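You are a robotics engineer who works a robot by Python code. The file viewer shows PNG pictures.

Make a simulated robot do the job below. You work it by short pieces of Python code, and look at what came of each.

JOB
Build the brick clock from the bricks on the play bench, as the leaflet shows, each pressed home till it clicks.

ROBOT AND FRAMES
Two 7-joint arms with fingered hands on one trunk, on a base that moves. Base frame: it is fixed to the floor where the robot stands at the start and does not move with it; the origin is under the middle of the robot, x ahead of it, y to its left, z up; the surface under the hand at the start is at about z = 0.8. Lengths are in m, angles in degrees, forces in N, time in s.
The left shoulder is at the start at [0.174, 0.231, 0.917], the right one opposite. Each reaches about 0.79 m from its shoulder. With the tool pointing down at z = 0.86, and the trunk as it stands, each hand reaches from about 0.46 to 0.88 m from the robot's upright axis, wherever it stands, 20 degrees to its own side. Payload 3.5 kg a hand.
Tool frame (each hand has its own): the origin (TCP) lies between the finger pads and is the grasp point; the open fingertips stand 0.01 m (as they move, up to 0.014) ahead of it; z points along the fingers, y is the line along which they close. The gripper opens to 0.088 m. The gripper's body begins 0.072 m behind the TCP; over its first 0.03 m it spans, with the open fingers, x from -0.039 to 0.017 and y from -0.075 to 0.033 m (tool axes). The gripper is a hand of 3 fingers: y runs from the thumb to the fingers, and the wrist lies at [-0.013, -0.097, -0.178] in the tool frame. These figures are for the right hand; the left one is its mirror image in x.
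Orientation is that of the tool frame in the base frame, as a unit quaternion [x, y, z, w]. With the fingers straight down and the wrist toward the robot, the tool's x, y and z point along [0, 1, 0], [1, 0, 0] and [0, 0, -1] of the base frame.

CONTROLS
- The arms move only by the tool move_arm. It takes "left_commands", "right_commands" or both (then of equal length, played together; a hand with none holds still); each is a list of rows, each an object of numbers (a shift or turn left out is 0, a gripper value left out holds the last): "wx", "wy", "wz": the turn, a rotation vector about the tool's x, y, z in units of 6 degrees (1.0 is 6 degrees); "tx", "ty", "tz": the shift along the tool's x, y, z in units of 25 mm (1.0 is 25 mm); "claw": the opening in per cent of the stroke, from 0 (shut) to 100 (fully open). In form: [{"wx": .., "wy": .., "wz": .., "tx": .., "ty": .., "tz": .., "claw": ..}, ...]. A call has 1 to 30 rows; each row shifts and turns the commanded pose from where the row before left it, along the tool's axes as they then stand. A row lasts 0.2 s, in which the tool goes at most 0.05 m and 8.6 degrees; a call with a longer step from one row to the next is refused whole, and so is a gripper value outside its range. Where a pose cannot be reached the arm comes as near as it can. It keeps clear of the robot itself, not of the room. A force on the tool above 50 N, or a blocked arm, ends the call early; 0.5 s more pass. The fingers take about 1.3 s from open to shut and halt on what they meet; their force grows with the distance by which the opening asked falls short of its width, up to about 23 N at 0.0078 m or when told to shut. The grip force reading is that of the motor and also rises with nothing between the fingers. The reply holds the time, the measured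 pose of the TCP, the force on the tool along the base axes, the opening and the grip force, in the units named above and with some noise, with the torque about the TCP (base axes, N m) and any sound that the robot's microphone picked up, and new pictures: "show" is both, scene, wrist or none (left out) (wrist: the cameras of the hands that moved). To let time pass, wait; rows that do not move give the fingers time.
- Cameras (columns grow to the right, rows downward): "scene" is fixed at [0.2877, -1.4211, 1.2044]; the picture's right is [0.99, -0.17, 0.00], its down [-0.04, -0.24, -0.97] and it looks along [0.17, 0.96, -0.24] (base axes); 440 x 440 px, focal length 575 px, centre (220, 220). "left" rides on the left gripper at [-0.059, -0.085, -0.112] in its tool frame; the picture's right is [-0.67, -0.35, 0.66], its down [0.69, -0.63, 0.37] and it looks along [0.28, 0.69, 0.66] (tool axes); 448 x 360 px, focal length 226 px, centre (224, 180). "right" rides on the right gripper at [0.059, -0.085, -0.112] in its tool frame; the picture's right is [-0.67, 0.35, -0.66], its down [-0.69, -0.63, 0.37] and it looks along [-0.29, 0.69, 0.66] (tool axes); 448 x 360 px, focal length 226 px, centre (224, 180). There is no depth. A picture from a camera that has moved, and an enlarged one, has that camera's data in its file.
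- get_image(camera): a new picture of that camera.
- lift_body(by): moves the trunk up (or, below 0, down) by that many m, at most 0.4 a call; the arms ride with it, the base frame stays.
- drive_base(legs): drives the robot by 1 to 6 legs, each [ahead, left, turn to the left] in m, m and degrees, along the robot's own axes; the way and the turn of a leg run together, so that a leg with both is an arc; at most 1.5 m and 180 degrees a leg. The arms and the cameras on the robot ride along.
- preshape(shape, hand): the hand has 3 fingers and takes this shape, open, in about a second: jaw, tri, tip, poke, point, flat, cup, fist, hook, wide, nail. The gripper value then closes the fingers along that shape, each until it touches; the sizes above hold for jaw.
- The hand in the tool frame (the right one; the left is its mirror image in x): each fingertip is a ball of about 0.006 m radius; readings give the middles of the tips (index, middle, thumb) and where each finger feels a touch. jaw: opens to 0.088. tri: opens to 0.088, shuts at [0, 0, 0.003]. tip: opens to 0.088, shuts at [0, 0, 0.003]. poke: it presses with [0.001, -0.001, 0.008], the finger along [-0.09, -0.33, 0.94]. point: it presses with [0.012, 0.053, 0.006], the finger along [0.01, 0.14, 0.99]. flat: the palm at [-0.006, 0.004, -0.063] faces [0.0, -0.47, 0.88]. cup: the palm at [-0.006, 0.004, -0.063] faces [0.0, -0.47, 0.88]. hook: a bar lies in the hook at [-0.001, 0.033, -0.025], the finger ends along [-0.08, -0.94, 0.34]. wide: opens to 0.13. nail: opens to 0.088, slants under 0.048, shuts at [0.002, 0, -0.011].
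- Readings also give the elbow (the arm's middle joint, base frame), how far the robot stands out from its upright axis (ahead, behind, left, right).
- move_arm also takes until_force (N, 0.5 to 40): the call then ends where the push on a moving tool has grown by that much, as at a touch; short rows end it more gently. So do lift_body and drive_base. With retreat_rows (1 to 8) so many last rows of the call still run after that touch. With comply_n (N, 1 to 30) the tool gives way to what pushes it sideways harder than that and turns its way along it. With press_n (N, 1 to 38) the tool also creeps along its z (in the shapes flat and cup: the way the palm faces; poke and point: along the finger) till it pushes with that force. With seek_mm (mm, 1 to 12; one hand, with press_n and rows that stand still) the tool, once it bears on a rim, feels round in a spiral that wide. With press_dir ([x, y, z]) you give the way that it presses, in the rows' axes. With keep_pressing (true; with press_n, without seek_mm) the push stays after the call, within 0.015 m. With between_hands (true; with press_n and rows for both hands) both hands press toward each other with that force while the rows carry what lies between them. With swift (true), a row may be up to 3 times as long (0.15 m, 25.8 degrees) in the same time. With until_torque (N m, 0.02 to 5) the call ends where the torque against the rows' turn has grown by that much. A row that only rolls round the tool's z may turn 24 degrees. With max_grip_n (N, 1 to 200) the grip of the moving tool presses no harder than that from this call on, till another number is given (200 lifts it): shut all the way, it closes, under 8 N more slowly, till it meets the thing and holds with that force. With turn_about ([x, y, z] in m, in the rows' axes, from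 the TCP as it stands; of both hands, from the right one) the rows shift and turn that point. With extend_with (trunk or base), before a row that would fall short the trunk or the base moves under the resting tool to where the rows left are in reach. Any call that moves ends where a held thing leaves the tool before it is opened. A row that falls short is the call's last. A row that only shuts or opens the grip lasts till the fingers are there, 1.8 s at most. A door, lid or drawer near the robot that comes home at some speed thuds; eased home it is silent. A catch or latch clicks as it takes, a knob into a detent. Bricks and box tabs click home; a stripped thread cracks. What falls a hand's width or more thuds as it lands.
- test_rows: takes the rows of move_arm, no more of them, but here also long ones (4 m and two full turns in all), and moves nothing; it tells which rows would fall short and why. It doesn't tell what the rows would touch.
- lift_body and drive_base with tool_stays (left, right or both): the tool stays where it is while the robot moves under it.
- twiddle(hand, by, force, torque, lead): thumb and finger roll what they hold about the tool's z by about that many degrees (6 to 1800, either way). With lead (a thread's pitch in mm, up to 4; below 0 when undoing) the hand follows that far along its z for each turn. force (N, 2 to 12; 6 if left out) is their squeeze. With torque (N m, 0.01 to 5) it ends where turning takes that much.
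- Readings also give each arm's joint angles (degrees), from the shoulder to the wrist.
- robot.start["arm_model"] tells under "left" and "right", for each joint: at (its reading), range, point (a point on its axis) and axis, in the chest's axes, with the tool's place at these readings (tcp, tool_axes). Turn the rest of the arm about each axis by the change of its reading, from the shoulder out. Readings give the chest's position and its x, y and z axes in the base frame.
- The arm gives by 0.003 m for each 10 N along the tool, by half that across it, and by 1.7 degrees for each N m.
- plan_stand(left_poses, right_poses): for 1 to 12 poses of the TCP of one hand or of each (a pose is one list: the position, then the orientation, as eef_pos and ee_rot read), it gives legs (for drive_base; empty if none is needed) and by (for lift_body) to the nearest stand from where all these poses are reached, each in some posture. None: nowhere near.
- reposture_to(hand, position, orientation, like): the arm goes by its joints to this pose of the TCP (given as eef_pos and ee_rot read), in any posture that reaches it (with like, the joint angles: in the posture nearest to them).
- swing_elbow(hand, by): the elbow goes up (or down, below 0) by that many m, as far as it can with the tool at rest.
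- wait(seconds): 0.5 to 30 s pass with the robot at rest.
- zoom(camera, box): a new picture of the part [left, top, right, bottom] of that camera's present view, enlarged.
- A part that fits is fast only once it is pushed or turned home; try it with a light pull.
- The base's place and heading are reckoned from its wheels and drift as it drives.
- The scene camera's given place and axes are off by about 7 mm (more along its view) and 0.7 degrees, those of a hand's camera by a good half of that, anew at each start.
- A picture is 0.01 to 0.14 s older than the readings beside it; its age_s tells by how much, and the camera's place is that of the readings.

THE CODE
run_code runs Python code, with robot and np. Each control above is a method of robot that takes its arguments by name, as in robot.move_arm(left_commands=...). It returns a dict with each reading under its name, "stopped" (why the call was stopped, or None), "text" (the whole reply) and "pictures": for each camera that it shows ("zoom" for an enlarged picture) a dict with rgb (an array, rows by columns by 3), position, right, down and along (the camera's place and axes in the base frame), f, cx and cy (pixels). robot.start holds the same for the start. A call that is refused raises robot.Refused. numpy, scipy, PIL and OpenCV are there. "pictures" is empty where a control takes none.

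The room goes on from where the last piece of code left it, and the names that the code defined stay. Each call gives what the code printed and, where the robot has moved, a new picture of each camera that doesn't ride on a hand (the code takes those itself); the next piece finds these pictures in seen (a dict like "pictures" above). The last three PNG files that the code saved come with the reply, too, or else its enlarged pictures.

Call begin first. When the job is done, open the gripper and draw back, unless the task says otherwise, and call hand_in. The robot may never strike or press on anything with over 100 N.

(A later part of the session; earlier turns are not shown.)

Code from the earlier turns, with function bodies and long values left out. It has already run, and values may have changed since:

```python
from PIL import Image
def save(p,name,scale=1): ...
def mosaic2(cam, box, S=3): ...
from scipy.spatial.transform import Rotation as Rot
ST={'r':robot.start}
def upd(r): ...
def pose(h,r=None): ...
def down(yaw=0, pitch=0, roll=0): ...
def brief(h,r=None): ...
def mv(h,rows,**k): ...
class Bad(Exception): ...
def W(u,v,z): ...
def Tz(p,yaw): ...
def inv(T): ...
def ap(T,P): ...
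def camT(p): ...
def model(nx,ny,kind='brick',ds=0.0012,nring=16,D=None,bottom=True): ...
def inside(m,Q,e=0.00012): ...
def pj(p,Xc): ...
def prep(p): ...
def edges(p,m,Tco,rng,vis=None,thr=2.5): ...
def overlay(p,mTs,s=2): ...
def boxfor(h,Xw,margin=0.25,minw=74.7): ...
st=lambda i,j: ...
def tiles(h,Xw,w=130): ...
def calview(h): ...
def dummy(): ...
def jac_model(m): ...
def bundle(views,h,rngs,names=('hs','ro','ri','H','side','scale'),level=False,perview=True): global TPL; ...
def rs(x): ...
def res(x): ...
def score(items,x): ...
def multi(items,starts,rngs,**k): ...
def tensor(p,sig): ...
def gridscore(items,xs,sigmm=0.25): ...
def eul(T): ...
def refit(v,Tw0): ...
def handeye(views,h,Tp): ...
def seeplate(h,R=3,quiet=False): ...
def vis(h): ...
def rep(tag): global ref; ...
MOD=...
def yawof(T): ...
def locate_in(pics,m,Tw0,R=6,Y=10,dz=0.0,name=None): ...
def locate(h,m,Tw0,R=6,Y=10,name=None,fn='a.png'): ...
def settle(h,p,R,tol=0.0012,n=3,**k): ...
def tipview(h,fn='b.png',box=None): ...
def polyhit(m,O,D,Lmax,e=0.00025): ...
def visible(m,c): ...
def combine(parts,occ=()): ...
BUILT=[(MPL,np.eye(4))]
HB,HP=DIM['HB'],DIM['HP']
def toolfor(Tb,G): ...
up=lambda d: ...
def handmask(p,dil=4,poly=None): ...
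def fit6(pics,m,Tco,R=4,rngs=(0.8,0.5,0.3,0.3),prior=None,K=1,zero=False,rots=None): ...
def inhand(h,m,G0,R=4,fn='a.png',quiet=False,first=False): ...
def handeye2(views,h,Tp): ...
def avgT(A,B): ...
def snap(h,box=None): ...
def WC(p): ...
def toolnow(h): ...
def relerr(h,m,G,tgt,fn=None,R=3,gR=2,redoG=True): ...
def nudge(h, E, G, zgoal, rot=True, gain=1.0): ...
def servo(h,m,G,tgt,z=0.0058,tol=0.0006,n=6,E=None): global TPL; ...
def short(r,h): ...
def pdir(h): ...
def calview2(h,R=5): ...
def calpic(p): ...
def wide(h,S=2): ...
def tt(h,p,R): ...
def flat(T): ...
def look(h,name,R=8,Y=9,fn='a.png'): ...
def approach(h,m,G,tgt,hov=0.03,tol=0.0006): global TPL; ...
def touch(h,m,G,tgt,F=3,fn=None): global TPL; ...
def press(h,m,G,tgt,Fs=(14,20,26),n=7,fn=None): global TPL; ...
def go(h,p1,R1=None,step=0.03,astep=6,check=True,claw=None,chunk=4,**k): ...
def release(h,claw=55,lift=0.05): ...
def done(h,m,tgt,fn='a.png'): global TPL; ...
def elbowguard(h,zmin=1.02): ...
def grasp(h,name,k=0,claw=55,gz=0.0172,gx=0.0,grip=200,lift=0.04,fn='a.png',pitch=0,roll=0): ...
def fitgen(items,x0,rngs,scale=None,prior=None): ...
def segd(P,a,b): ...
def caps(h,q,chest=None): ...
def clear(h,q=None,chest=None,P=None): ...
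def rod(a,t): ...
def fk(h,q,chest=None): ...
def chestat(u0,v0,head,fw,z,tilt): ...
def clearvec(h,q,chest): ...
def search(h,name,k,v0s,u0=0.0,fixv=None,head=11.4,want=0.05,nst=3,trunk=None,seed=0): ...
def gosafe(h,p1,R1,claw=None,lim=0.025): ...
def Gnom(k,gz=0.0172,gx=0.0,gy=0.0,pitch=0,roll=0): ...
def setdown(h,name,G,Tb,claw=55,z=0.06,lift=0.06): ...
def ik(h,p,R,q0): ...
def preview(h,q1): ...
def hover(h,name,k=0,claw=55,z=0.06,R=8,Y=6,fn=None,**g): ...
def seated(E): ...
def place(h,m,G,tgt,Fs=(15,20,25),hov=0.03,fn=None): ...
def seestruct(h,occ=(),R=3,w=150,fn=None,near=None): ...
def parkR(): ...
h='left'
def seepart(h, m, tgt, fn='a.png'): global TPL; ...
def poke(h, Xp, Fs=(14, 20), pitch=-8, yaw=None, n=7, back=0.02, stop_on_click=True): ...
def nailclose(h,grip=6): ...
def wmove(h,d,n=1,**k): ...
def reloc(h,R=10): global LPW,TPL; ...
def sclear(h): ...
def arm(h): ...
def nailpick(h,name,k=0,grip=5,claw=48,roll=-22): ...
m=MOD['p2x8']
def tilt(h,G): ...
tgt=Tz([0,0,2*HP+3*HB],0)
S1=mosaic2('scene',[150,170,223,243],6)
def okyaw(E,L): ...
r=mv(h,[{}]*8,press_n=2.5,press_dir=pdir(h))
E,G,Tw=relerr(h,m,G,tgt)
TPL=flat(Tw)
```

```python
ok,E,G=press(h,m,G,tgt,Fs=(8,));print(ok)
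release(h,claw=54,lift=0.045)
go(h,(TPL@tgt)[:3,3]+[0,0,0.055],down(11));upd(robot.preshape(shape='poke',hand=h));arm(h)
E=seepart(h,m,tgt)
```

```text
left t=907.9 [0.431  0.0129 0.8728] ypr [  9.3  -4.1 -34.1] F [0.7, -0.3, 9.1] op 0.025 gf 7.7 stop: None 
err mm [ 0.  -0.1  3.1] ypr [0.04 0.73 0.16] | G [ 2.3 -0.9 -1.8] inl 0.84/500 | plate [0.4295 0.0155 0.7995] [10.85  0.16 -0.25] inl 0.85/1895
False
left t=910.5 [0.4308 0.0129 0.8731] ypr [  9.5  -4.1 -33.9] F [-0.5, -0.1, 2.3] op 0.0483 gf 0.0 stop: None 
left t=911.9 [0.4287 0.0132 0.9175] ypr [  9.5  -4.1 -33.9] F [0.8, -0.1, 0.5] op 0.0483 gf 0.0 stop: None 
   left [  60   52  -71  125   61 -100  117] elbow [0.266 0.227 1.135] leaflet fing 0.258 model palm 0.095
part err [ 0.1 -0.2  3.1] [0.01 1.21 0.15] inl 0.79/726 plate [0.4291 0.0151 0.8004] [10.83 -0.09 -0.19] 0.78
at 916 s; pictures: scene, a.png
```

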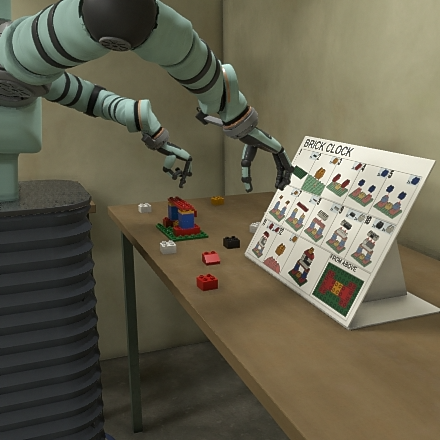

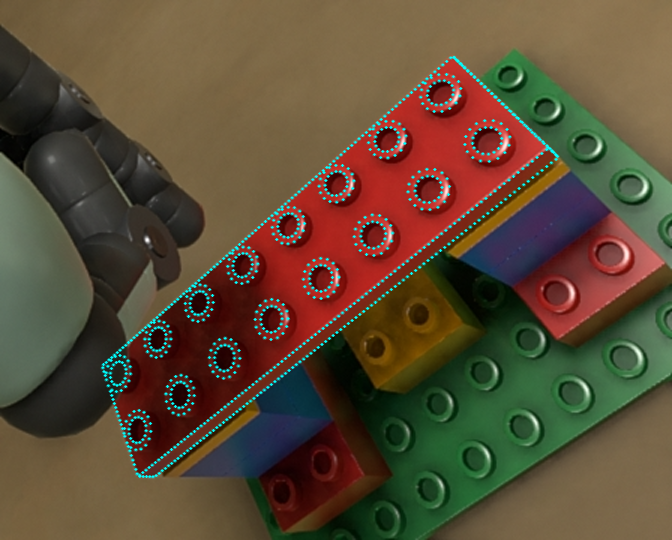

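```python
ztop=3*HP+3*HB
ck=poke(h,[0.0015,0,ztop+0.003],Fs=(20,26));print(ck)
go(h,(TPL@tgt)[:3,3]+[0,0,0.055],down(11));E=seepart(h,m,tgt,fn=None)
S1=mosaic2('scene',[150,180,223,253],6);save(S1,'b.png',1.5)
```

```text
tip at [-2.4965 -0.835   4.6897] True
left t=922.5 [0.4296 0.0154 0.8853] ypr [11.4 -8.2  1.6] F [-1.0, 1.1, 18.5] op 0.0 gf 0.0 stop: None 
   tip [-1.9972 -1.3247  2.7   ] [-0.0019, -0.0011, 0.0025]
left t=924.5 [0.4284 0.0141 0.8862] ypr [11.3 -8.5  1.5] F [-3.1, 0.4, 28.3] op 0.0 gf 0.0 stop: None 
   tip [-2.1825 -2.3746  3.6372] [-0.0018, 0.0001, 0.0025]
False
part err [ 0.2 -0.2  1.6] [0.05 6.66 0.22] inl 0.76/641 plate [0.4357 0.0171 0.8009] [12.12 -0.23 -0.21] 0.76
at 928 s; pictures: scene, b.png
```

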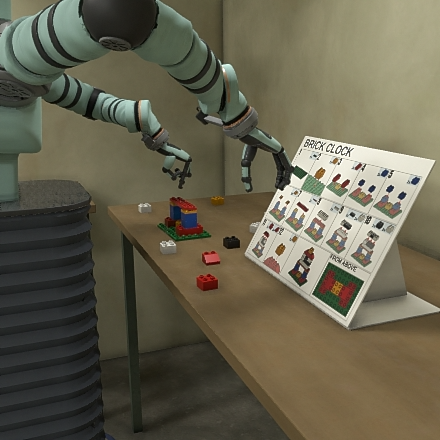

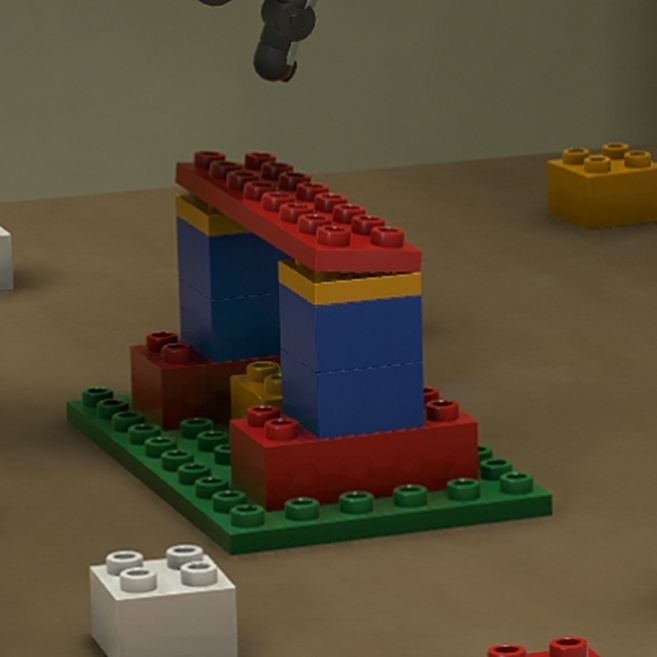

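```python
ck=poke(h,[-0.0055,0,ztop+0.0028+0.003],Fs=(14,20),pitch=-14);print(ck)
go(h,(TPL@tgt)[:3,3]+[0,0,0.055],down(11));E=seepart(h,m,tgt,fn=None)
S1=mosaic2('scene',[150,180,223,253],6);save(S1,'b.png',1.5)
```

```text
tip at [1.5101 0.5346 3.781 ] False
left t=935.0 [0.4308 0.0169 0.8854] ypr [ 12.7 -14.3   2.6] F [1.8, 0.7, 13.0] op 0.0 gf 0.1 stop: None 
   tip [1.8642 0.6292 0.1227] [-0.0011, 0.0013, 0.0025]
left t=936.5 [0.4312 0.0171 0.8853] ypr [ 12.8 -14.7   2.7] F [1.9, 2.8, 20.5] op 0.0 gf 0.2 stop: None 
   tip [ 2.5815  0.7464 -0.1374] [-0.0011, 0.0013, 0.0025]
False
Traceback (most recent call last):
  File "code123", line 3, in <module>
    go(h,(TPL@tgt)[:3,3]+[0,0,0.055],down(11));E=seepart(h,m,tgt,fn=None)
                                                 ~~~~~~~^^^^^^^^^^^^^^^^^
  File "code106", line 8, in seepart
    Tw,inf=seestruct(h,occ=[(m,tgt)]);TPL=flat(Tw)
           ~~~~~~~~~^^^^^^^^^^^^^^^^^
  File "code90", line 14, in seestruct
    if inf['inl']<0.65: raise Bad('structure fit poor %.2f'%inf['inl'])
                        ^^^^^^^^^^^^^^^^^^^^^^^^^^^^^^^^^^^^^^^^^^^^^^^
Bad: structure fit poor 0.49
at 939 s; pictures: scene, 2980_zoom.png, 2981_zoom.png, 2982_zoom.png
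```

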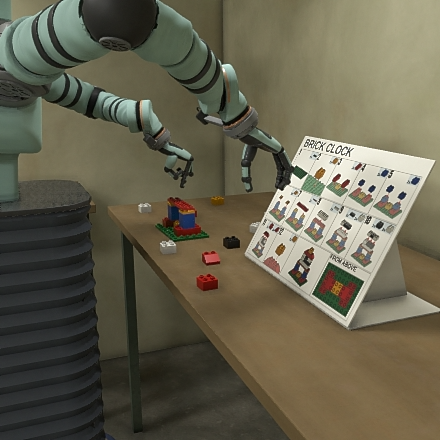

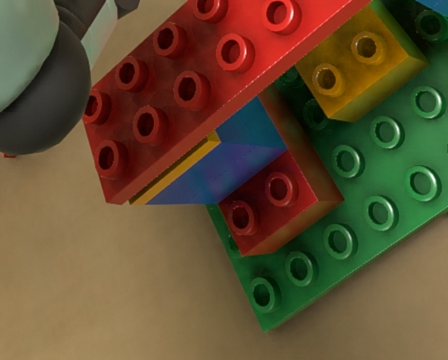

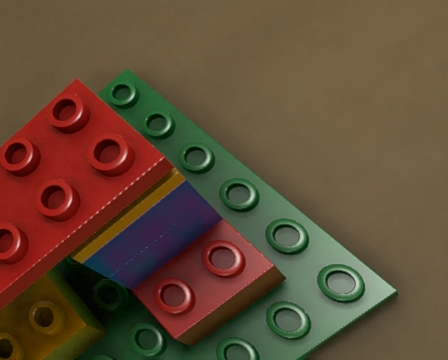

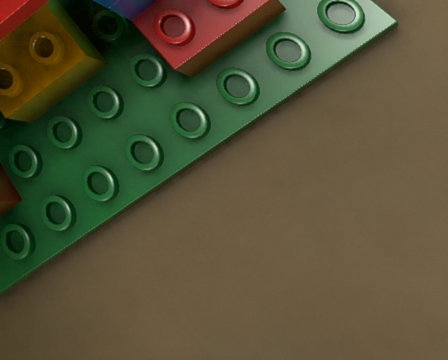

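```python
def seestruct(h,occ=(),R=3,w=150,fn=None,near=None):
    m=combine(BUILT,occ)
    ps=[handmask(p) for p in tiles(h,ap(TPL,m['P']),w=w)]
    ps=[p for p in ps if p['mask'].mean()>0.15]
    T,inf=fit6(ps,m,inv(WC(ps[0]))@TPL,R=R)
    for RR,lim in((4.4,0.72),(10,0.65)):
        if inf['inl']<lim:
            T2,inf2=fit6(ps,m,inv(WC(ps[0]))@TPL,R=max(R,RR),rots=[(0,0,a) for a in(-4,-3,-2,-1,0,1,2,3,4)],K=2,rngs=(1.2,0.8,0.5,0.3,0.3))
            if inf2['score']>inf['score']: T,inf=T2,inf2
    Tw=WC(ps[0])@T
    if fn:
        k=np.argsort([-len(e[0]) for e in inf['E']])[:2]
        Image.fromarray(np.hstack([overlay(ps[i],[(m,T)],1.5) for i in k])).save(fn)
    if inf['inl']<0.62: raise Bad('structure fit poor %.2f'%inf['inl'])
    return Tw,inf
E=seepart(h,m,tgt,fn='a.png')
S1=mosaic2('scene',[150,180,223,253],6);save(S1,'b.png',1.5)
```

```text
part err [-0.1 -0.2  1.7] [-0.03  6.31  0.16] inl 0.83/721 plate [0.429  0.0143 0.8   ] [12.23 -0.1  -0.19] 0.76
at 940 s; pictures: scene, a.png, b.png
```

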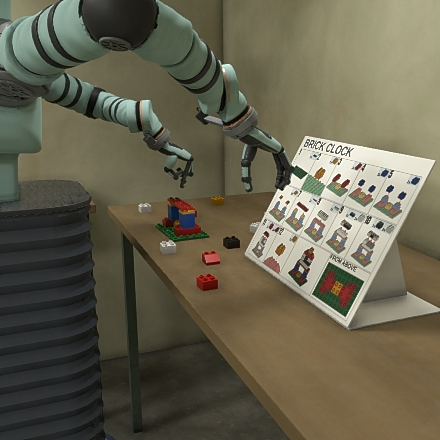

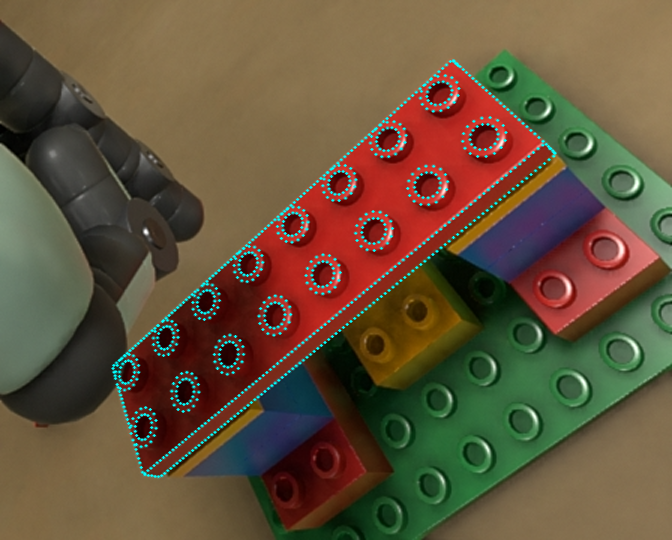

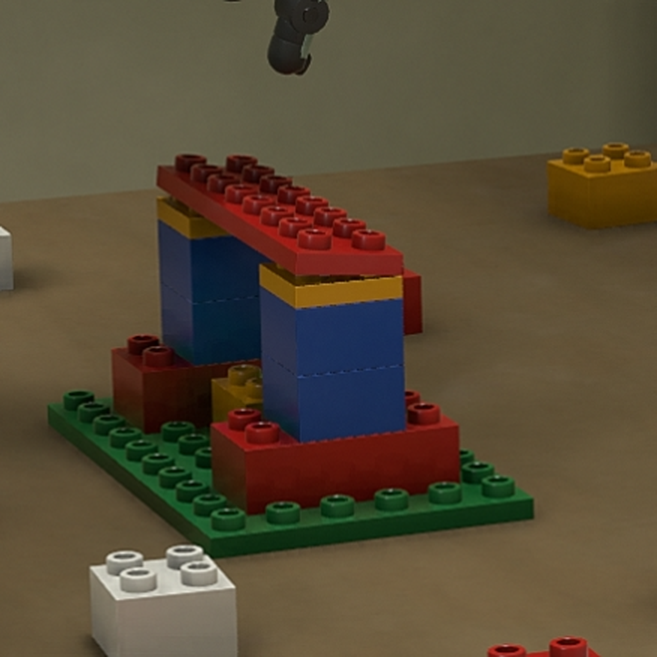

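```python
def tipinfo(h,Xp):
    Ti=inv(TPL)@toolnow(h);r=ST['r'];t=r.get(h+'_touch')
    print('   tip',((ap(Ti,np.array([r[h+'_fingertips'][0]]))[0]-Xp)*1e3).round(1),'touch',None if not t or t[0] is None else ((ap(Ti,np.array([t[0]]))[0]-Xp)*1e3).round(1),'F',r[h+'_wrist_force'])
def pokeset(h,Xp,pitch=-14,off=(0,0)):
    R=down(yawof(TPL),pitch);tip=np.array(ST['r'][h+'_fingertips'][0])
    X=ap(TPL,np.array([np.array(Xp)+[off[0],off[1],0]]))[0];p=X+[0,0,0.0065]-R.apply(tip)
    go(h,p+[0,0,0.016],R,step=0.015);upd(robot.wait(seconds=0.5))
    for i in range(4):
        tip=np.array(ST['r'][h+'_fingertips'][0]);d=X+[0,0,0.0095]-ap(toolnow(h),tip[None])[0]
        if np.linalg.norm(d[:2])<0.0008 and abs(d[2])<0.002: break
        wmove(h,d)
    tipinfo(h,Xp)
    r=mv(h,[{}]*8,press_n=2.5,press_dir=pdir(h));tipinfo(h,Xp)
Xp=np.array([-0.008+0.001,-0.008,ztop+0.0025+0.0041])
pokeset(h,Xp,pitch=-20,off=(-0.001,0))
save(snap(h,[190,170,290,250]),'a.png',1.5)
S1=mosaic2('scene',[150,160,223,233],6);save(S1,'b.png',1.5)
```

```text
tip [-0.7  0.   8.8] touch None F [-0.4, 0.3, 0.6]
   tip [-0.2  0.9  4.2] touch [ 0.9  0.3 -0.7] F [0.8, -0.3, 3.2]
at 945 s; pictures: scene, a.png, b.png
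```

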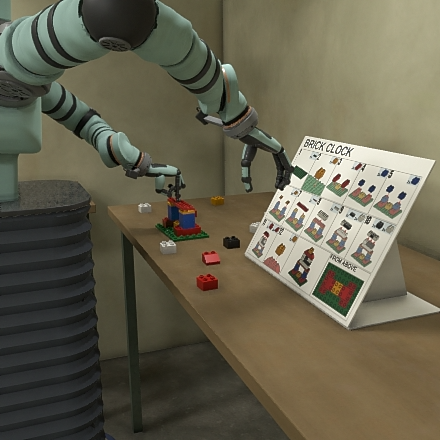

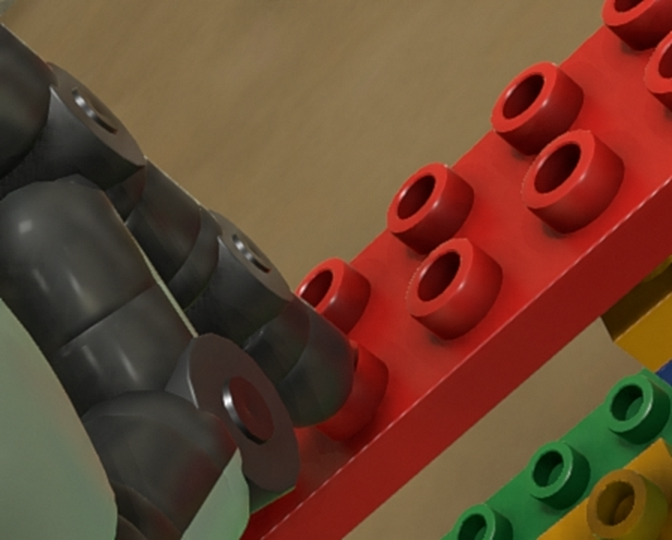

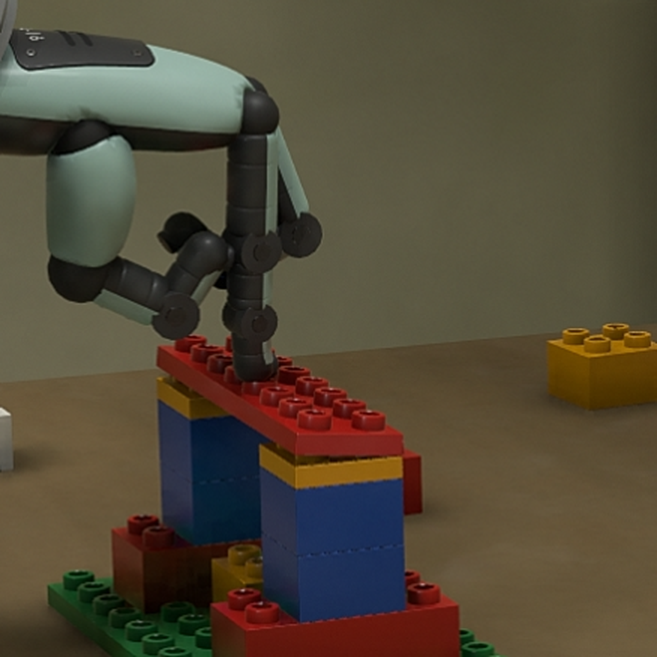

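```python
def pokepress(h,Xp,Fs,n=7):
    for F in Fs:
        r=mv(h,[{}]*n,press_n=F,press_dir=pdir(h));brief(h);tipinfo(h,Xp)
        if 'click' in r['text']: return True
    return False
ck=pokepress(h,Xp,(12,18,24));print(ck)
S1=mosaic2('scene',[150,160,223,233],6);save(S1,'b.png',1.5)
```

```text
left t=946.6 [0.4216 0.0065 0.8908] ypr [ 13.  -19.4   4.5] F [0.1, -0.2, 10.8] op 0.0 gf 0.0 stop: None 
   tip [-1.1  0.5  3.8] touch [ 2.5  0.  -0.1] F [0.1, -0.2, 10.8]
left t=948.5 [0.4211 0.0054 0.8877] ypr [ 13.1 -19.6   4.5] F [-5.2, 0.9, 16.9] op 0.0 gf 0.0 stop: None 
   tip [-1.  -0.1  1. ] touch [ 2.5 -1.6 -2.4] F [-5.2, 0.9, 16.9]
left t=950.4 [0.4199 0.0051 0.888 ] ypr [ 13.1 -19.9   4.4] F [-6.9, 0.8, 23.5] op 0.0 gf 0.1 stop: None 
   tip [-0.3  0.   1.2] touch [ 4.6 -2.  -3.1] F [-6.9, 0.8, 23.5]
False
at 950 s; pictures: scene, b.png
```

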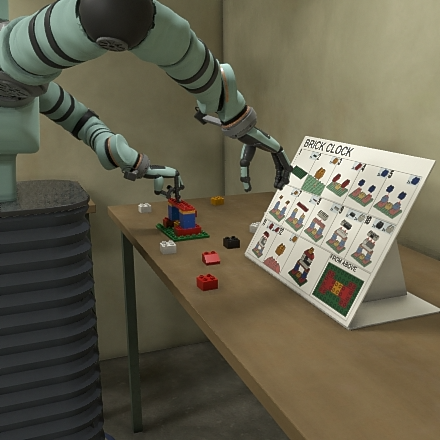

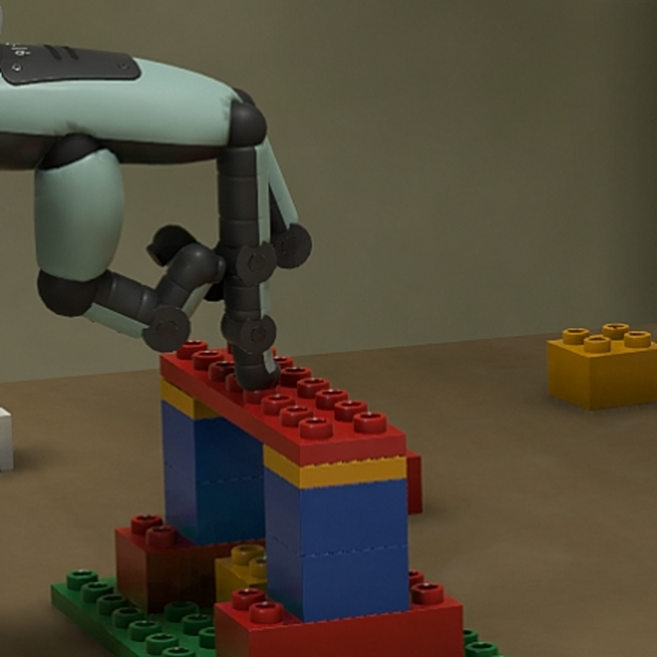

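```python
HEARD=[]
def upd(r):
    if 'left_eef_pos' in r: ST['r']=r
    for l in r['text'].split('\n'):
        if l.startswith('heard'): HEARD.append((r.get('clock'),l));print('  >>',l)
    return r
def backoff(h,d=0.02): wmove(h,[0,0,0.008],n=4);wmove(h,[0,0,d-0.008],n=2)
backoff(h);go(h,(TPL@tgt)[:3,3]+[0,0,0.055],down(11));E=seepart(h,m,tgt,fn=None)
Xp=np.array([0,-0.048,ztop]);pokeset(h,Xp+[0,0,0.001],pitch=-18,off=(-0.001,0))
ck=pokepress(h,Xp,(14,20));print(ck);backoff(h)
go(h,(TPL@tgt)[:3,3]+[0,0,0.055],down(11));E=seepart(h,m,tgt,fn=None);dummy()
```

```text
part err [ 0.1 -0.2  0.4] [-0.04  0.19  0.3 ] inl 0.75/672 plate [0.4333 0.0153 0.8003] [12.33 -0.21 -0.18] 0.76
   tip [-1.1 -0.3  8.9] touch None F [0.0, 0.5, 0.8]
   tip [-0.5 -1.1  2.9] touch [ 2.4 -3.4 -1.7] F [0.7, 0.3, 2.9]
left t=960.4 [ 0.4417 -0.0299  0.8829] ypr [ 13.3 -18.4   4.1] F [0.8, 1.1, 14.7] op 0.0 gf 0.1 stop: None 
   tip [-0.8 -0.3  4.4] touch [ 3.5 -2.6 -0.3] F [0.8, 1.1, 14.7]
left t=962.3 [ 0.441  -0.0318  0.8826] ypr [ 13.4 -18.6   4.3] F [-3.8, -0.4, 19.6] op 0.0 gf 0.2 stop: None 
   tip [-0.2 -0.7  3.1] touch [ 3.7 -2.1 -1.1] F [-3.8, -0.4, 19.6]
False
part err [-0.  -0.3  0.4] [0.07 0.35 0.43] inl 0.73/667 plate [0.4357 0.0161 0.8005] [13.03 -0.17 -0.25] 0.76
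at 966 s; pictures: scene, a.png
```

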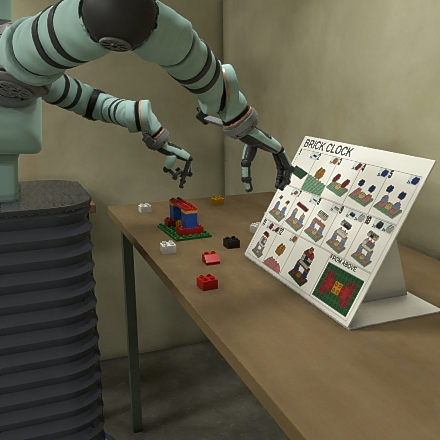

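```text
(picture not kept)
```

```python
Xp=np.array([0,0.048,ztop]);pokeset(h,Xp+[0,0,0.001],pitch=-14,off=(-0.001,0));arm(h)
ck=pokepress(h,Xp,(14,20));print(ck);backoff(h)
go(h,(TPL@tgt)[:3,3]+[0,0,0.055],down(11));E=seepart(h,m,tgt,fn=None)
S1=mosaic2('scene',[150,180,223,253],6);save(S1,'b.png',1.5)
```

```text
tip [-0.6  0.1  9.2] touch None F [0.0, 0.1, -0.4]
   tip [0.6 1.5 5.4] touch [ 3.7 -0.5 -0.9] F [-1.0, 1.2, 3.0]
   left [ 46  58 -73 127  30 -91 119] elbow [0.211 0.263 1.103] leaflet fing 0.303 model palm 0.052
  >> heard: click
left t=973.2 [0.4215 0.0632 0.8844] ypr [ 12.9 -13.4   2.8] F [-1.8, 2.5, 13.3] op 0.0 gf 0.1 stop: None ['heard: click']
   tip [-1.1  0.2  5.6] touch [ 1.9 -1.5 -0.7] F [-1.8, 2.5, 13.3]
True
part err [-0.1 -0.2 -0. ] [-0.01  0.05  0.26] inl 0.74/701 plate [0.4356 0.0164 0.8002] [13.02  0.17 -0.33] 0.74
at 977 s; pictures: scene, b.png
```

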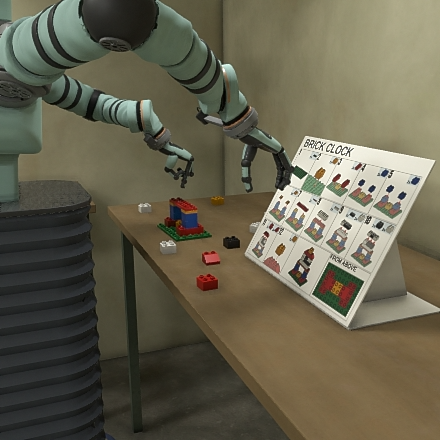

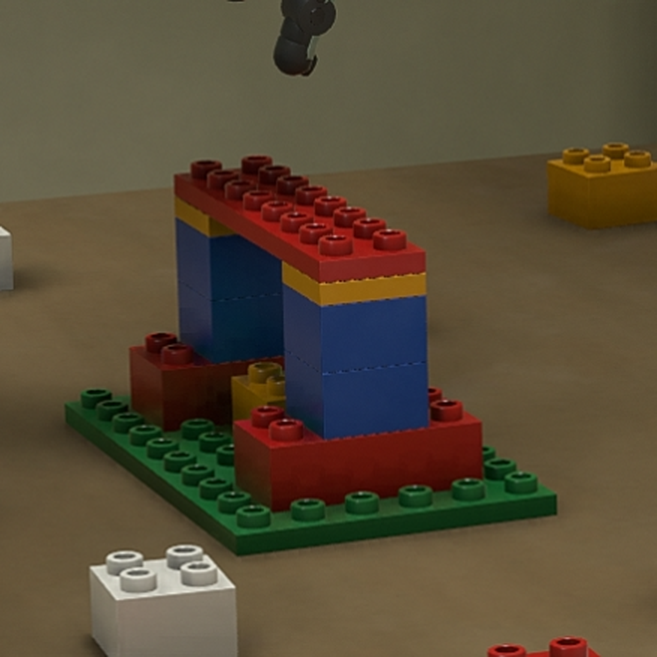

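```python
BUILT.append((m,tgt))
go(h,W(0.55,-0.07,0.95),down(11));upd(robot.preshape(shape='jaw',hand=h))
r=upd(robot.lift_body(by=-0.06,tool_stays='both'));print(r['stopped'],r['trunk travel left (down, up)']);upd(robot.swing_elbow(hand=h,by=0.05));arm('left');arm('right')
hover(h,'white26',claw=55,R=8,Y=3,fn='a.png')
G=grasp(h,'white26',claw=55,gz=0.0175,lift=0.06,fn='b.png')
```

```text
None [-0.235, 0.22]
   left [ 83  54 -74 106  77 -87 102] elbow [0.321 0.199 1.161] leaflet cam 0.228 model flange 0.147
   right [ 82 102 -78 130  82 -63  79] elbow [ 0.139 -0.714  1.248] leaflet fing 0.093 model cam 0.385
   left [ 82  29 -72  51  72 -61  64] elbow [0.356 0.085 1.107] leaflet cam 0.166 model fore 0.152
loc white26 [0.7007 0.0566 0.8005] uv [ 0.6986 -0.0782] yaw 10.0 n 569 inl 0.85
loc white26 [0.7007 0.0558 0.8004] uv [ 0.6985 -0.0789] yaw 9.9 n 533 inl 0.86
loc white26 [0.7009 0.0567 0.8007] uv [ 0.6989 -0.0781] yaw 10.0 n 418 inl 0.87
left t=991.7 [0.7014 0.0571 0.8188] ypr [9.8 0.  0.2] F [-1.1, -0.7, 0.1] op 0.0229 gf 22.6 stop: None 
   left [ 78  22 -73  40  68 -53  59] elbow [0.355 0.06  1.076] leaflet cam 0.167 model fore 0.106
left t=994.5 [0.6991 0.0573 0.8789] ypr [9.8 0.  0.2] F [-0.5, -0.1, -0.1] op 0.0225 gf 22.5 stop: None 
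    left_mean force: [-0.01, -0.05, 0.08] | left_ft_torque: [-0.01, 0.01, 0.0] | left_fingertips: [[-0.0059, 0.0186, 0.0021], [0.0085, 0.0178, 0.0027], [-0.0023, -0.0201, 0.0022]] | left_touch: [[-0.0055, 0.0149, 0.0032], [0.0081, 0.0141, 0.0033], [-0.0012, -0.0168, 0.0019]]
inhand [-1.8 -1.4 17.2] rot [-2.61  0.02 -0.07] n 451 inl 0.92 score 368
at 995 s; pictures: scene, a.png, b.png
```

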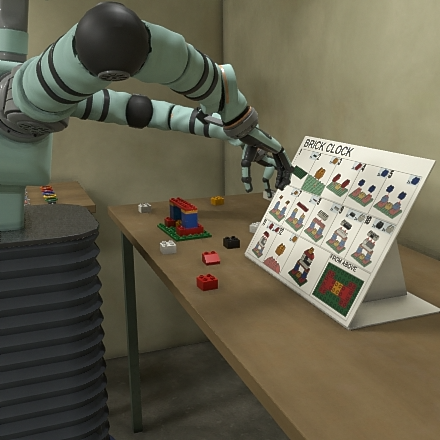

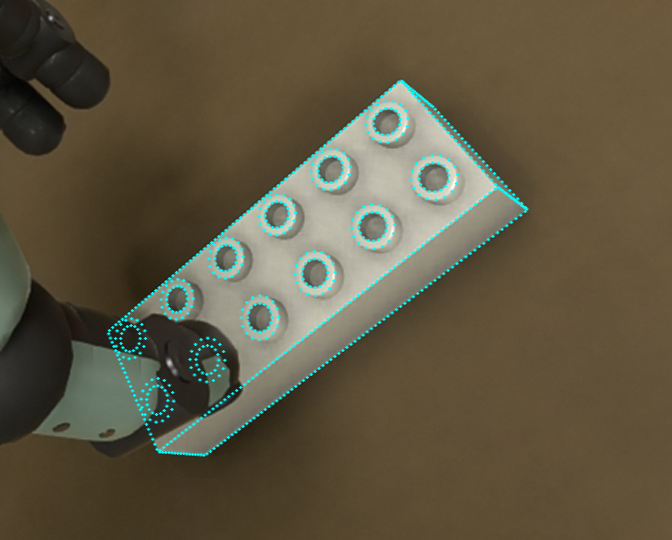

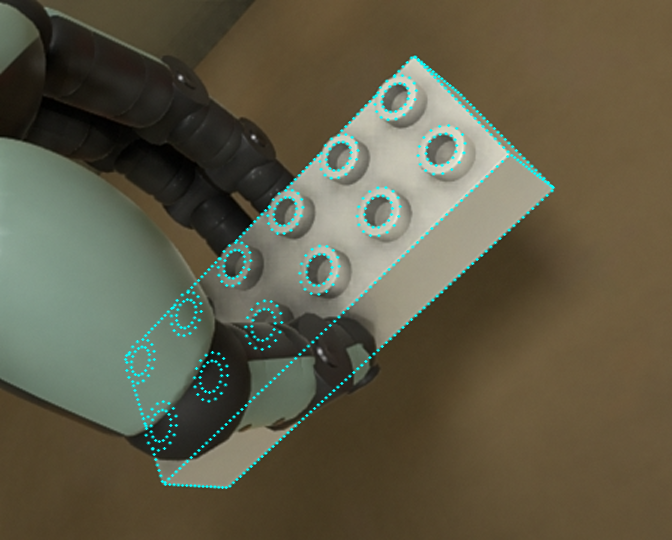

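```python
def servo(h,m,G,tgt,z=0.0058,tol=0.0006,n=8,E=None):
    global TPL
    L=(max(m['nx'],m['ny'])-1)*0.008
    if E is None: E,G,Tw=relerr(h,m,G,tgt)
    for i in range(n):
        e=eul(E);ang=np.degrees(Rot.from_matrix(E[:3,:3]).magnitude())
        if okyaw(E,L)<tol+0.0001 and abs(E[2,3]-z)<0.0012 and ang<0.9: break
        nudge(h,E,G,z,rot=ang>0.5 or abs(np.radians(e[0]))*L>0.0002,gain=0.9)
        E,G,Tw=relerr(h,m,G,tgt,redoG=(i%3==2));TPL=flat(Tw)
    return E,G
def seated(E): return np.hypot(*E[:2,3])<0.0007 and E[2,3]<0.0038 and abs(eul(E)[0])<0.9 and np.degrees(Rot.from_matrix(E[:3,:3]).magnitude())<3
def place(h,m,G,tgt,Fs=(15,20,25),hov=0.03,fn=None,z=0.0058):
    E,G=approach(h,m,G,tgt,hov=hov)
    E,G=touch(h,m,G,tgt)
    for i in range(3):
        if seated(E): break
        print('not seated, again');nudge(h,E,G,0.007);E,G=servo(h,m,G,tgt,tol=0.0005);E,G=touch(h,m,G,tgt)
    if not seated(E): raise Bad('not seated')
    arm(h)
    ok,E,G=press(h,m,G,tgt,Fs=Fs,fn=fn)
    return ok,E,G
m=MOD['2x6'];Z8=3*HP+3*HB;tgt=Tz([0,0,Z8],0)
go(h,W(0.60,-0.07,0.935),pose(h)[1]);arm(h)
ok,E,G=place(h,m,G,tgt,Fs=(22,28));print(ok)
S1=mosaic2('scene',[150,170,223,243],6);save(S1,'b.png',1.5)
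```

```text
left [ 82  48 -72  92  74 -80  90] elbow [0.333 0.177 1.144] leaflet cam 0.202 model flange 0.154
err mm [-2.2 -0.1 29. ] ypr [-3.62  0.46 -0.01] | G [ 0.4 -1.9 17.2] inl 0.91/448 | plate [0.4361 0.0169 0.8005] [13.02  0.03 -0.1 ] inl 0.71/3470
err mm [ 1.1  0.4 10.3] ypr [ 0.26 -0.16  0.07] | G [ 0.4 -1.9 17.2] inl 0.00/0 | plate [0.4354 0.017  0.8001] [13.06  0.11 -0.2 ] inl 0.72/3382
err mm [0.5 0.4 5.9] ypr [ 0.26 -0.1   0.08] | G [ 0.4 -1.9 17.2] inl 0.00/0 | plate [0.4351 0.016  0.8   ] [13.02 -0.   -0.23] inl 0.74/3182
err mm [-0.6 -0.5  6.2] ypr [ 0.27 -0.14  0.14] | G [ 0.4 -1.9 17.2] inl 0.00/0 | plate [0.4363 0.0155 0.7995] [13.02 -0.03 -0.28] inl 0.74/3248
err mm [-0.3 -0.5  5.6] ypr [ 2.39 -0.25 -0.09] | G [-0.5 -2.  17.2] inl 0.91/461 | plate [0.4359 0.016  0.8006] [13.01 -0.04 -0.22] inl 0.73/3169
err mm [0.5 0.9 6.6] ypr [ 0.13 -0.17  0.03] | G [-0.5 -2.  17.2] inl 0.00/0 | plate [0.4356 0.0173 0.8006] [13.    0.05 -0.19] inl 0.76/2977
err mm [ 0.3 -0.5  5.1] ypr [ 0.14 -0.16  0.05] | G [-0.5 -2.  17.2] inl 0.00/0 | plate [0.4361 0.0167 0.8011] [13.01 -0.01 -0.19] inl 0.76/2954
left t=1004.9 [0.4372 0.0162 0.8985] ypr [11.9 -0.2  0.1] F [0.2, -0.7, 1.5] op 0.0217 gf 22.7 stop: stopped in row 4 (left hand): the force on the tool changed by as much as was asked; the commanded pose now lies on the row's line, as far along as the tool got 
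err mm [-0.2 -0.2  3.9] ypr [ 0.05  0.13 -0.11] | G [-0.2 -2.1 16.9] inl 0.89/453 | plate [0.4355 0.0154 0.8005] [12.26  0.05 -0.14] inl 0.76/2936
not seated, again
err mm [-0.2 -0.1  3.9] ypr [ 0.05  0.18 -0.11] | G [-0.1 -2.1 17.1] inl 0.92/457 | plate [0.4352 0.0171 0.8022] [12.15  0.27 -0.01] inl 0.75/2980
err mm [-0.2 -0.1  4. ] ypr [ 0.06  0.21 -0.08] | G [-0.1 -2.1 17.1] inl 0.00/0 | plate [0.4354 0.0165 0.8047] [12.09  0.22 -0.03] inl 0.74/3103
err mm [-0.2 -0.2  4. ] ypr [ 0.05  0.2  -0.09] | G [-0.1 -2.1 17.1] inl 0.00/0 | plate [0.4352 0.0169 0.8059] [12.13  0.25 -0.05] inl 0.74/3101
Traceback (most recent call last):
  File "code130", line 18, in place
    print('not seated, again');nudge(h,E,G,0.007);E,G=servo(h,m,G,tgt,tol=0.0005);E,G=touch(h,m,G,tgt)
                                                      ~~~~~^^^^^^^^^^^^^^^^^^^^^^
  File "code130", line 10, in servo
    E,G,Tw=relerr(h,m,G,tgt,redoG=(i%3==2));TPL=flat(Tw)
           ~~~~~~^^^^^^^^^^^^^^^^^^^^^^^^^^
  File "code39", line 21, in relerr
    Tw,inf=seestruct(h,occ=[(m,inv(TPL)@tool@G)],R=R,fn=fn and 'b.png')
           ~~~~~~~~~^^^^^^^^^^^^^^^^^^^^^^^^^^^^^^^^^^^^^^^^^^^^^^^^^^^
  File "code124", line 15, in seestruct
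    if inf['inl']<0.62: raise Bad('structure fit poor %.2f'%inf['inl'])
                        ^^^^^^^^^^^^^^^^^^^^^^^^^^^^^^^^^^^^^^^^^^^^^^^
Bad: structure fit poor 0.58
at 1007 s; pictures: scene, 3214_zoom.png, 3215_zoom.png, 3216_zoom.png
```

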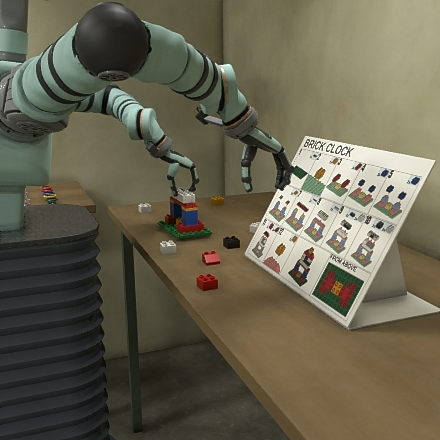

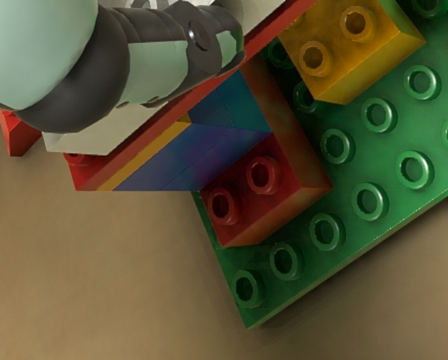

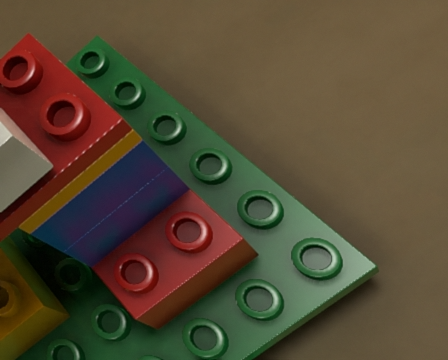

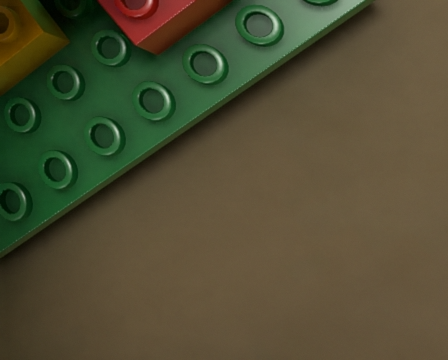

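```python
d=np.array(pdir(h))*0.04
r=mv(h,[dict(tx=float(d[0]),ty=float(d[1]),tz=float(d[2]))]*14,until_force=3);short(r,h)
r=mv(h,[{}]*5,press_n=4,press_dir=pdir(h));short(r,h)
E,G,Tw=relerr(h,m,G,tgt);TPL=flat(Tw)
S1=mosaic2('scene',[150,170,223,243],6);save(S1,'b.png',1.5)
```

```text
left t=1010.0 [0.4393 0.016  0.897 ] ypr [11.9 -0.2  0.1] F [-0.6, 1.0, -0.4] op 0.0221 gf 23.3 stop: stopped in row 12 (left hand): the force on the tool changed by as much as was asked; the commanded pose now lies on the row's line, as far along as the tool got 
    left_ft_torque: [0.01, -0.02, 0.02] | left_fingertips: [[-0.0048, 0.0167, 0.0028], [0.0106, 0.0169, 0.0032], [-0.0002, -0.0214, 0.0021]] | left_touch: [[-0.0048, 0.014, 0.0031], [0.0101, 0.0144, 0.0025], [-0.0002, -0.0168, 0.0021]]
left t=1011.2 [0.4388 0.0158 0.8967] ypr [11.9 -0.2  0. ] F [-0.6, 0.6, 4.3] op 0.0221 gf 22.6 stop: None 
    left_mean force: [-0.02, 0.33, 2.54] | left_ft_torque: [-0.01, -0.03, 0.05] | left_fingertips: [[-0.0048, 0.0167, 0.0028], [0.0106, 0.0169, 0.0032], [-0.0002, -0.0214, 0.0021]] | left_touch: [[-0.0053, 0.0139, 0.0028], [0.0099, 0.0142, 0.0032], [-0.0004, -0.0164, 0.0016]]
err mm [-0.2 -0.2  3.9] ypr [ 0.07  0.06 -0.04] | G [-0.3 -2.2 16.8] inl 0.89/457 | plate [0.4368 0.0151 0.7995] [13.01  0.06 -0.25] inl 0.77/2906
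at 1011 s; pictures: scene, b.png
```

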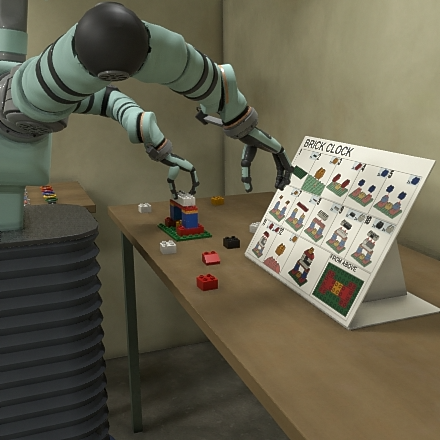

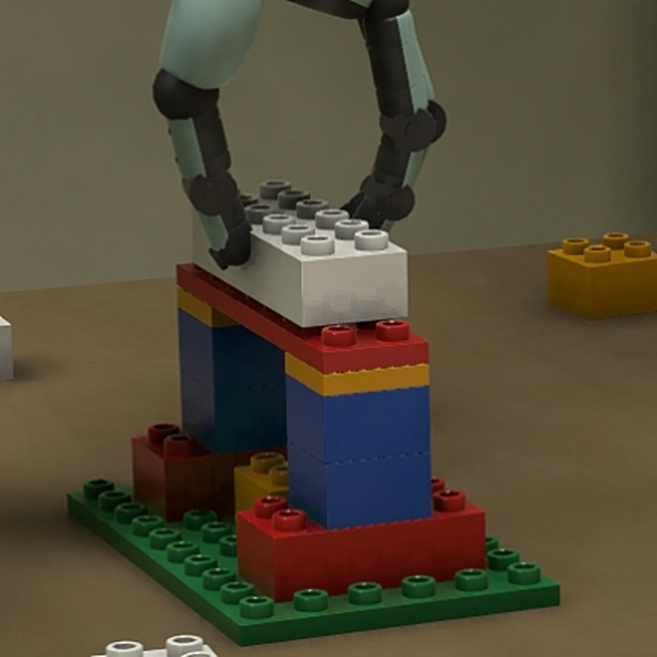

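```python
ok,E,G=press(h,m,G,tgt,Fs=(22,28));print(ok);short(ST['r'],h)
S1=mosaic2('scene',[150,170,223,243],6);save(S1,'b.png',1.5)
```

```text
left t=1012.8 [0.4386 0.0157 0.8951] ypr [12.1 -0.4  0.1] F [0.7, 0.8, 20.9] op 0.0229 gf 23.6 stop: None 
err mm [-0.2 -0.2  3.4] ypr [ 0.05  0.04 -0.03] | G [-0.1 -2.4 15.2] inl 0.92/440 | plate [0.4358 0.0158 0.7995] [13.14  0.1  -0.15] inl 0.77/2725
left t=1014.4 [0.4393 0.0171 0.8941] ypr [12.1 -0.6  0.1] F [0.2, 0.9, 27.4] op 0.0236 gf 22.5 stop: None 
err mm [-0.2 -0.2  3.3] ypr [ 0.06 -0.16 -0.04] | G [-0.  -2.5 14.4] inl 0.91/425 | plate [0.4361 0.0166 0.8001] [13.11  0.11 -0.14] inl 0.77/2878
False
left t=1014.4 [0.4393 0.0171 0.8941] ypr [12.1 -0.6  0.1] F [0.2, 0.9, 27.4] op 0.0236 gf 22.5 stop: None 
    left_mean force: [-0.11, 1.18, 25.08] | left_ft_torque: [-0.04, 0.07, 0.05] | left_fingertips: [[-0.0048, 0.0167, 0.0028], [0.0097, 0.0173, 0.0022], [-0.0002, -0.0214, 0.0021]] | left_touch: [[-0.0046, 0.0143, 0.003], [0.01, 0.0143, 0.0017], [-0.0001, -0.0172, 0.0015]]
at 1014 s; pictures: scene, b.png
```

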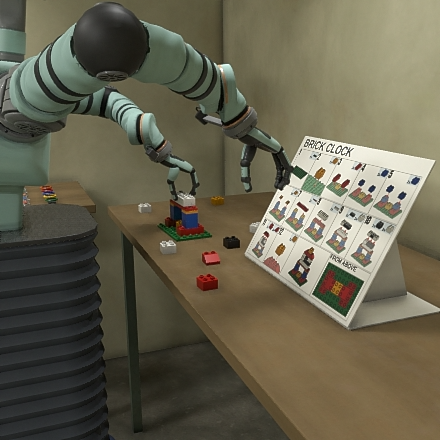

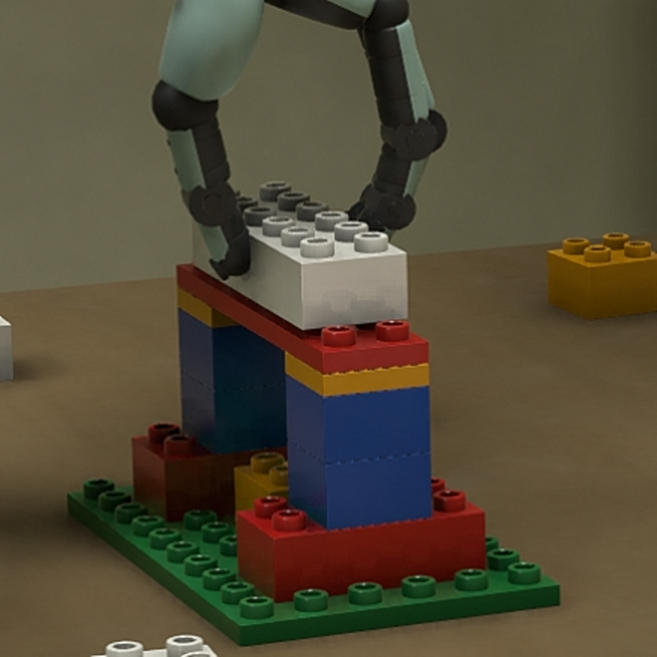

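```python
ok,E,G=press(h,m,G,tgt,Fs=(33,))
if not ok and G[2,3]>0.010: ok,E,G=press(h,m,G,tgt,Fs=(37,))
print(ok);short(ST['r'],h)
S1=mosaic2('scene',[150,170,223,243],6);save(S1,'b.png',1.5)
```

```text
left t=1016.0 [0.4393 0.0167 0.8946] ypr [12.  -0.7 -0. ] F [0.1, 1.9, 30.9] op 0.0239 gf 23.1 stop: None 
err mm [-0.2 -0.2  3.2] ypr [0.05 0.2  0.01] | G [-0.  -2.9 13.4] inl 0.92/420 | plate [0.4366 0.0158 0.8004] [13.03  0.05 -0.23] inl 0.78/2878
left t=1017.6 [0.4394 0.0163 0.8902] ypr [12.  -0.7  0.2] F [-1.0, 1.6, 32.5] op 0.024 gf 22.7 stop: None 
err mm [-0.2 -0.2  3.1] ypr [0.05 0.53 0.07] | G [ 0.3 -3.1  9.5] inl 0.92/396 | plate [0.4361 0.0161 0.8006] [13.07  0.03 -0.17] inl 0.77/2805
False
left t=1017.6 [0.4394 0.0163 0.8902] ypr [12.  -0.7  0.2] F [-1.0, 1.6, 32.5] op 0.024 gf 22.7 stop: None 
    left_mean force: [-0.06, 1.58, 32.49] | left_ft_torque: [0.02, 0.07, 0.03] | left_fingertips: [[-0.0047, 0.0161, 0.0025], [0.0099, 0.0151, 0.002], [0.001, -0.0213, 0.0017]] | left_touch: [[-0.0056, 0.0133, 0.0014], [0.0103, 0.0137, 0.0027], [0.0009, -0.0183, 0.0015]]
at 1018 s; pictures: scene, b.png
```

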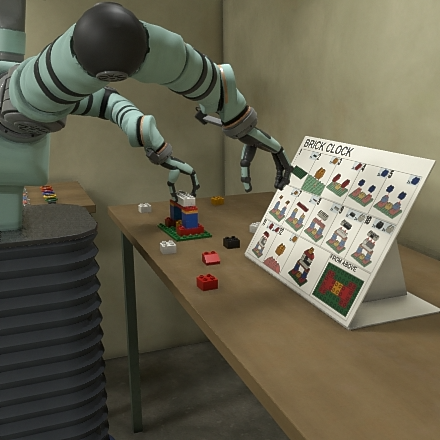

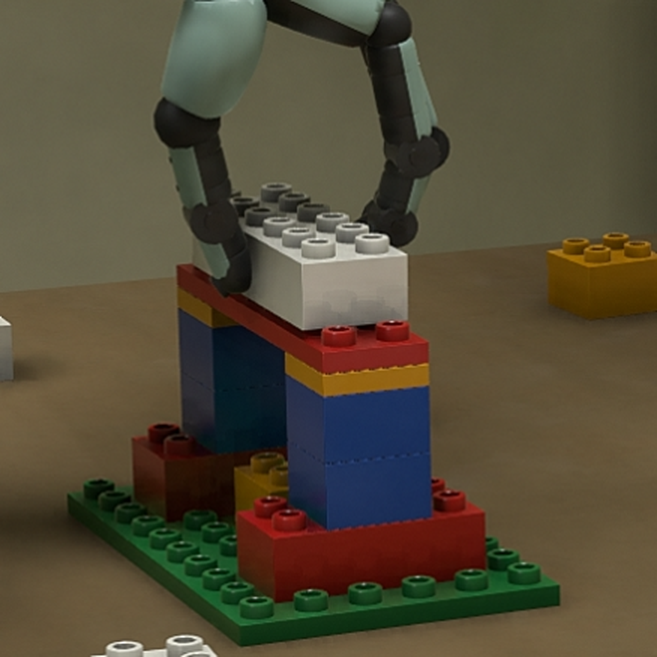

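```python
release(h,claw=58,lift=0.055)
go(h,(TPL@tgt)[:3,3]+[0,0,0.068],down(11));upd(robot.preshape(shape='poke',hand=h));arm(h)
E=seepart(h,m,tgt,fn=None)
Xp=np.array([0,-0.032,Z8+HB+0.003]);pokeset(h,Xp+[0,0,0.001],pitch=-14,off=(-0.002,0));arm(h)
ck=pokepress(h,Xp,(18,24,30));print(ck);backoff(h)
go(h,(TPL@tgt)[:3,3]+[0,0,0.068],down(11));E=seepart(h,m,tgt,fn=None)
S1=mosaic2('scene',[150,170,223,243],6);save(S1,'b.png',1.5)
```

```text
left t=1021.1 [0.4402 0.0149 0.893 ] ypr [11.9 -0.3  0. ] F [0.0, 0.5, 0.2] op 0.0487 gf 0.0 stop: None 
left t=1022.7 [0.4376 0.0168 0.939 ] ypr [11.4 -0.4  0.1] F [-1.1, -0.2, -0.4] op 0.0487 gf 0.1 stop: None 
   left [  82   60  -77  132   78 -102  126] elbow [0.303 0.228 1.164] leaflet fing 0.260 model palm 0.102
part err [-0.2 -0.2  3.3] [0.   0.64 0.01] inl 0.90/584 plate [0.4377 0.0154 0.7999] [12.76  0.09 -0.16] 0.70
   tip [-1.9  0.1  9.3] touch None F [0.2, 0.8, -0.2]
   tip [-1.2  0.3  4.2] touch [-3.8 -2.9  2.2] F [1.3, -0.1, 0.1]
   left [  76   49  -85  134   58 -115  143] elbow [0.319 0.195 1.11 ] leaflet fing 0.228 model palm 0.066
left t=1031.7 [ 0.4419 -0.015   0.9035] ypr [ 12.7 -14.2   2.8] F [-1.2, 1.0, 18.1] op 0.0002 gf 0.1 stop: None 
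   tip [-2.6  0.2  1.3] touch [ 0.9 -3.  -3. ] F [-1.2, 1.0, 18.1]
left t=1033.5 [ 0.4417 -0.0146  0.9029] ypr [ 12.7 -14.3   2.7] F [2.1, 0.5, 22.5] op 0.0002 gf 0.1 stop: None 
   tip [-3.3 -0.4  2. ] touch [ 0.8 -2.4 -3.7] F [2.1, 0.5, 22.5]
left t=1035.4 [ 0.4408 -0.0151  0.9032] ypr [ 12.6 -14.8   2.6] F [-1.4, 0.1, 29.7] op 0.0002 gf 0.1 stop: None 
   tip [-3.2 -0.9  1.1] touch [ 1.4 -3.2 -3.5] F [-1.4, 0.1, 29.7]
False
part err [-0.2  0.   2.8] [0.02 0.15 2.63] inl 0.81/547 plate [0.4402 0.0183 0.7997] [13.73  0.1  -0.11] 0.68
at 1040 s; pictures: scene, b.png
```

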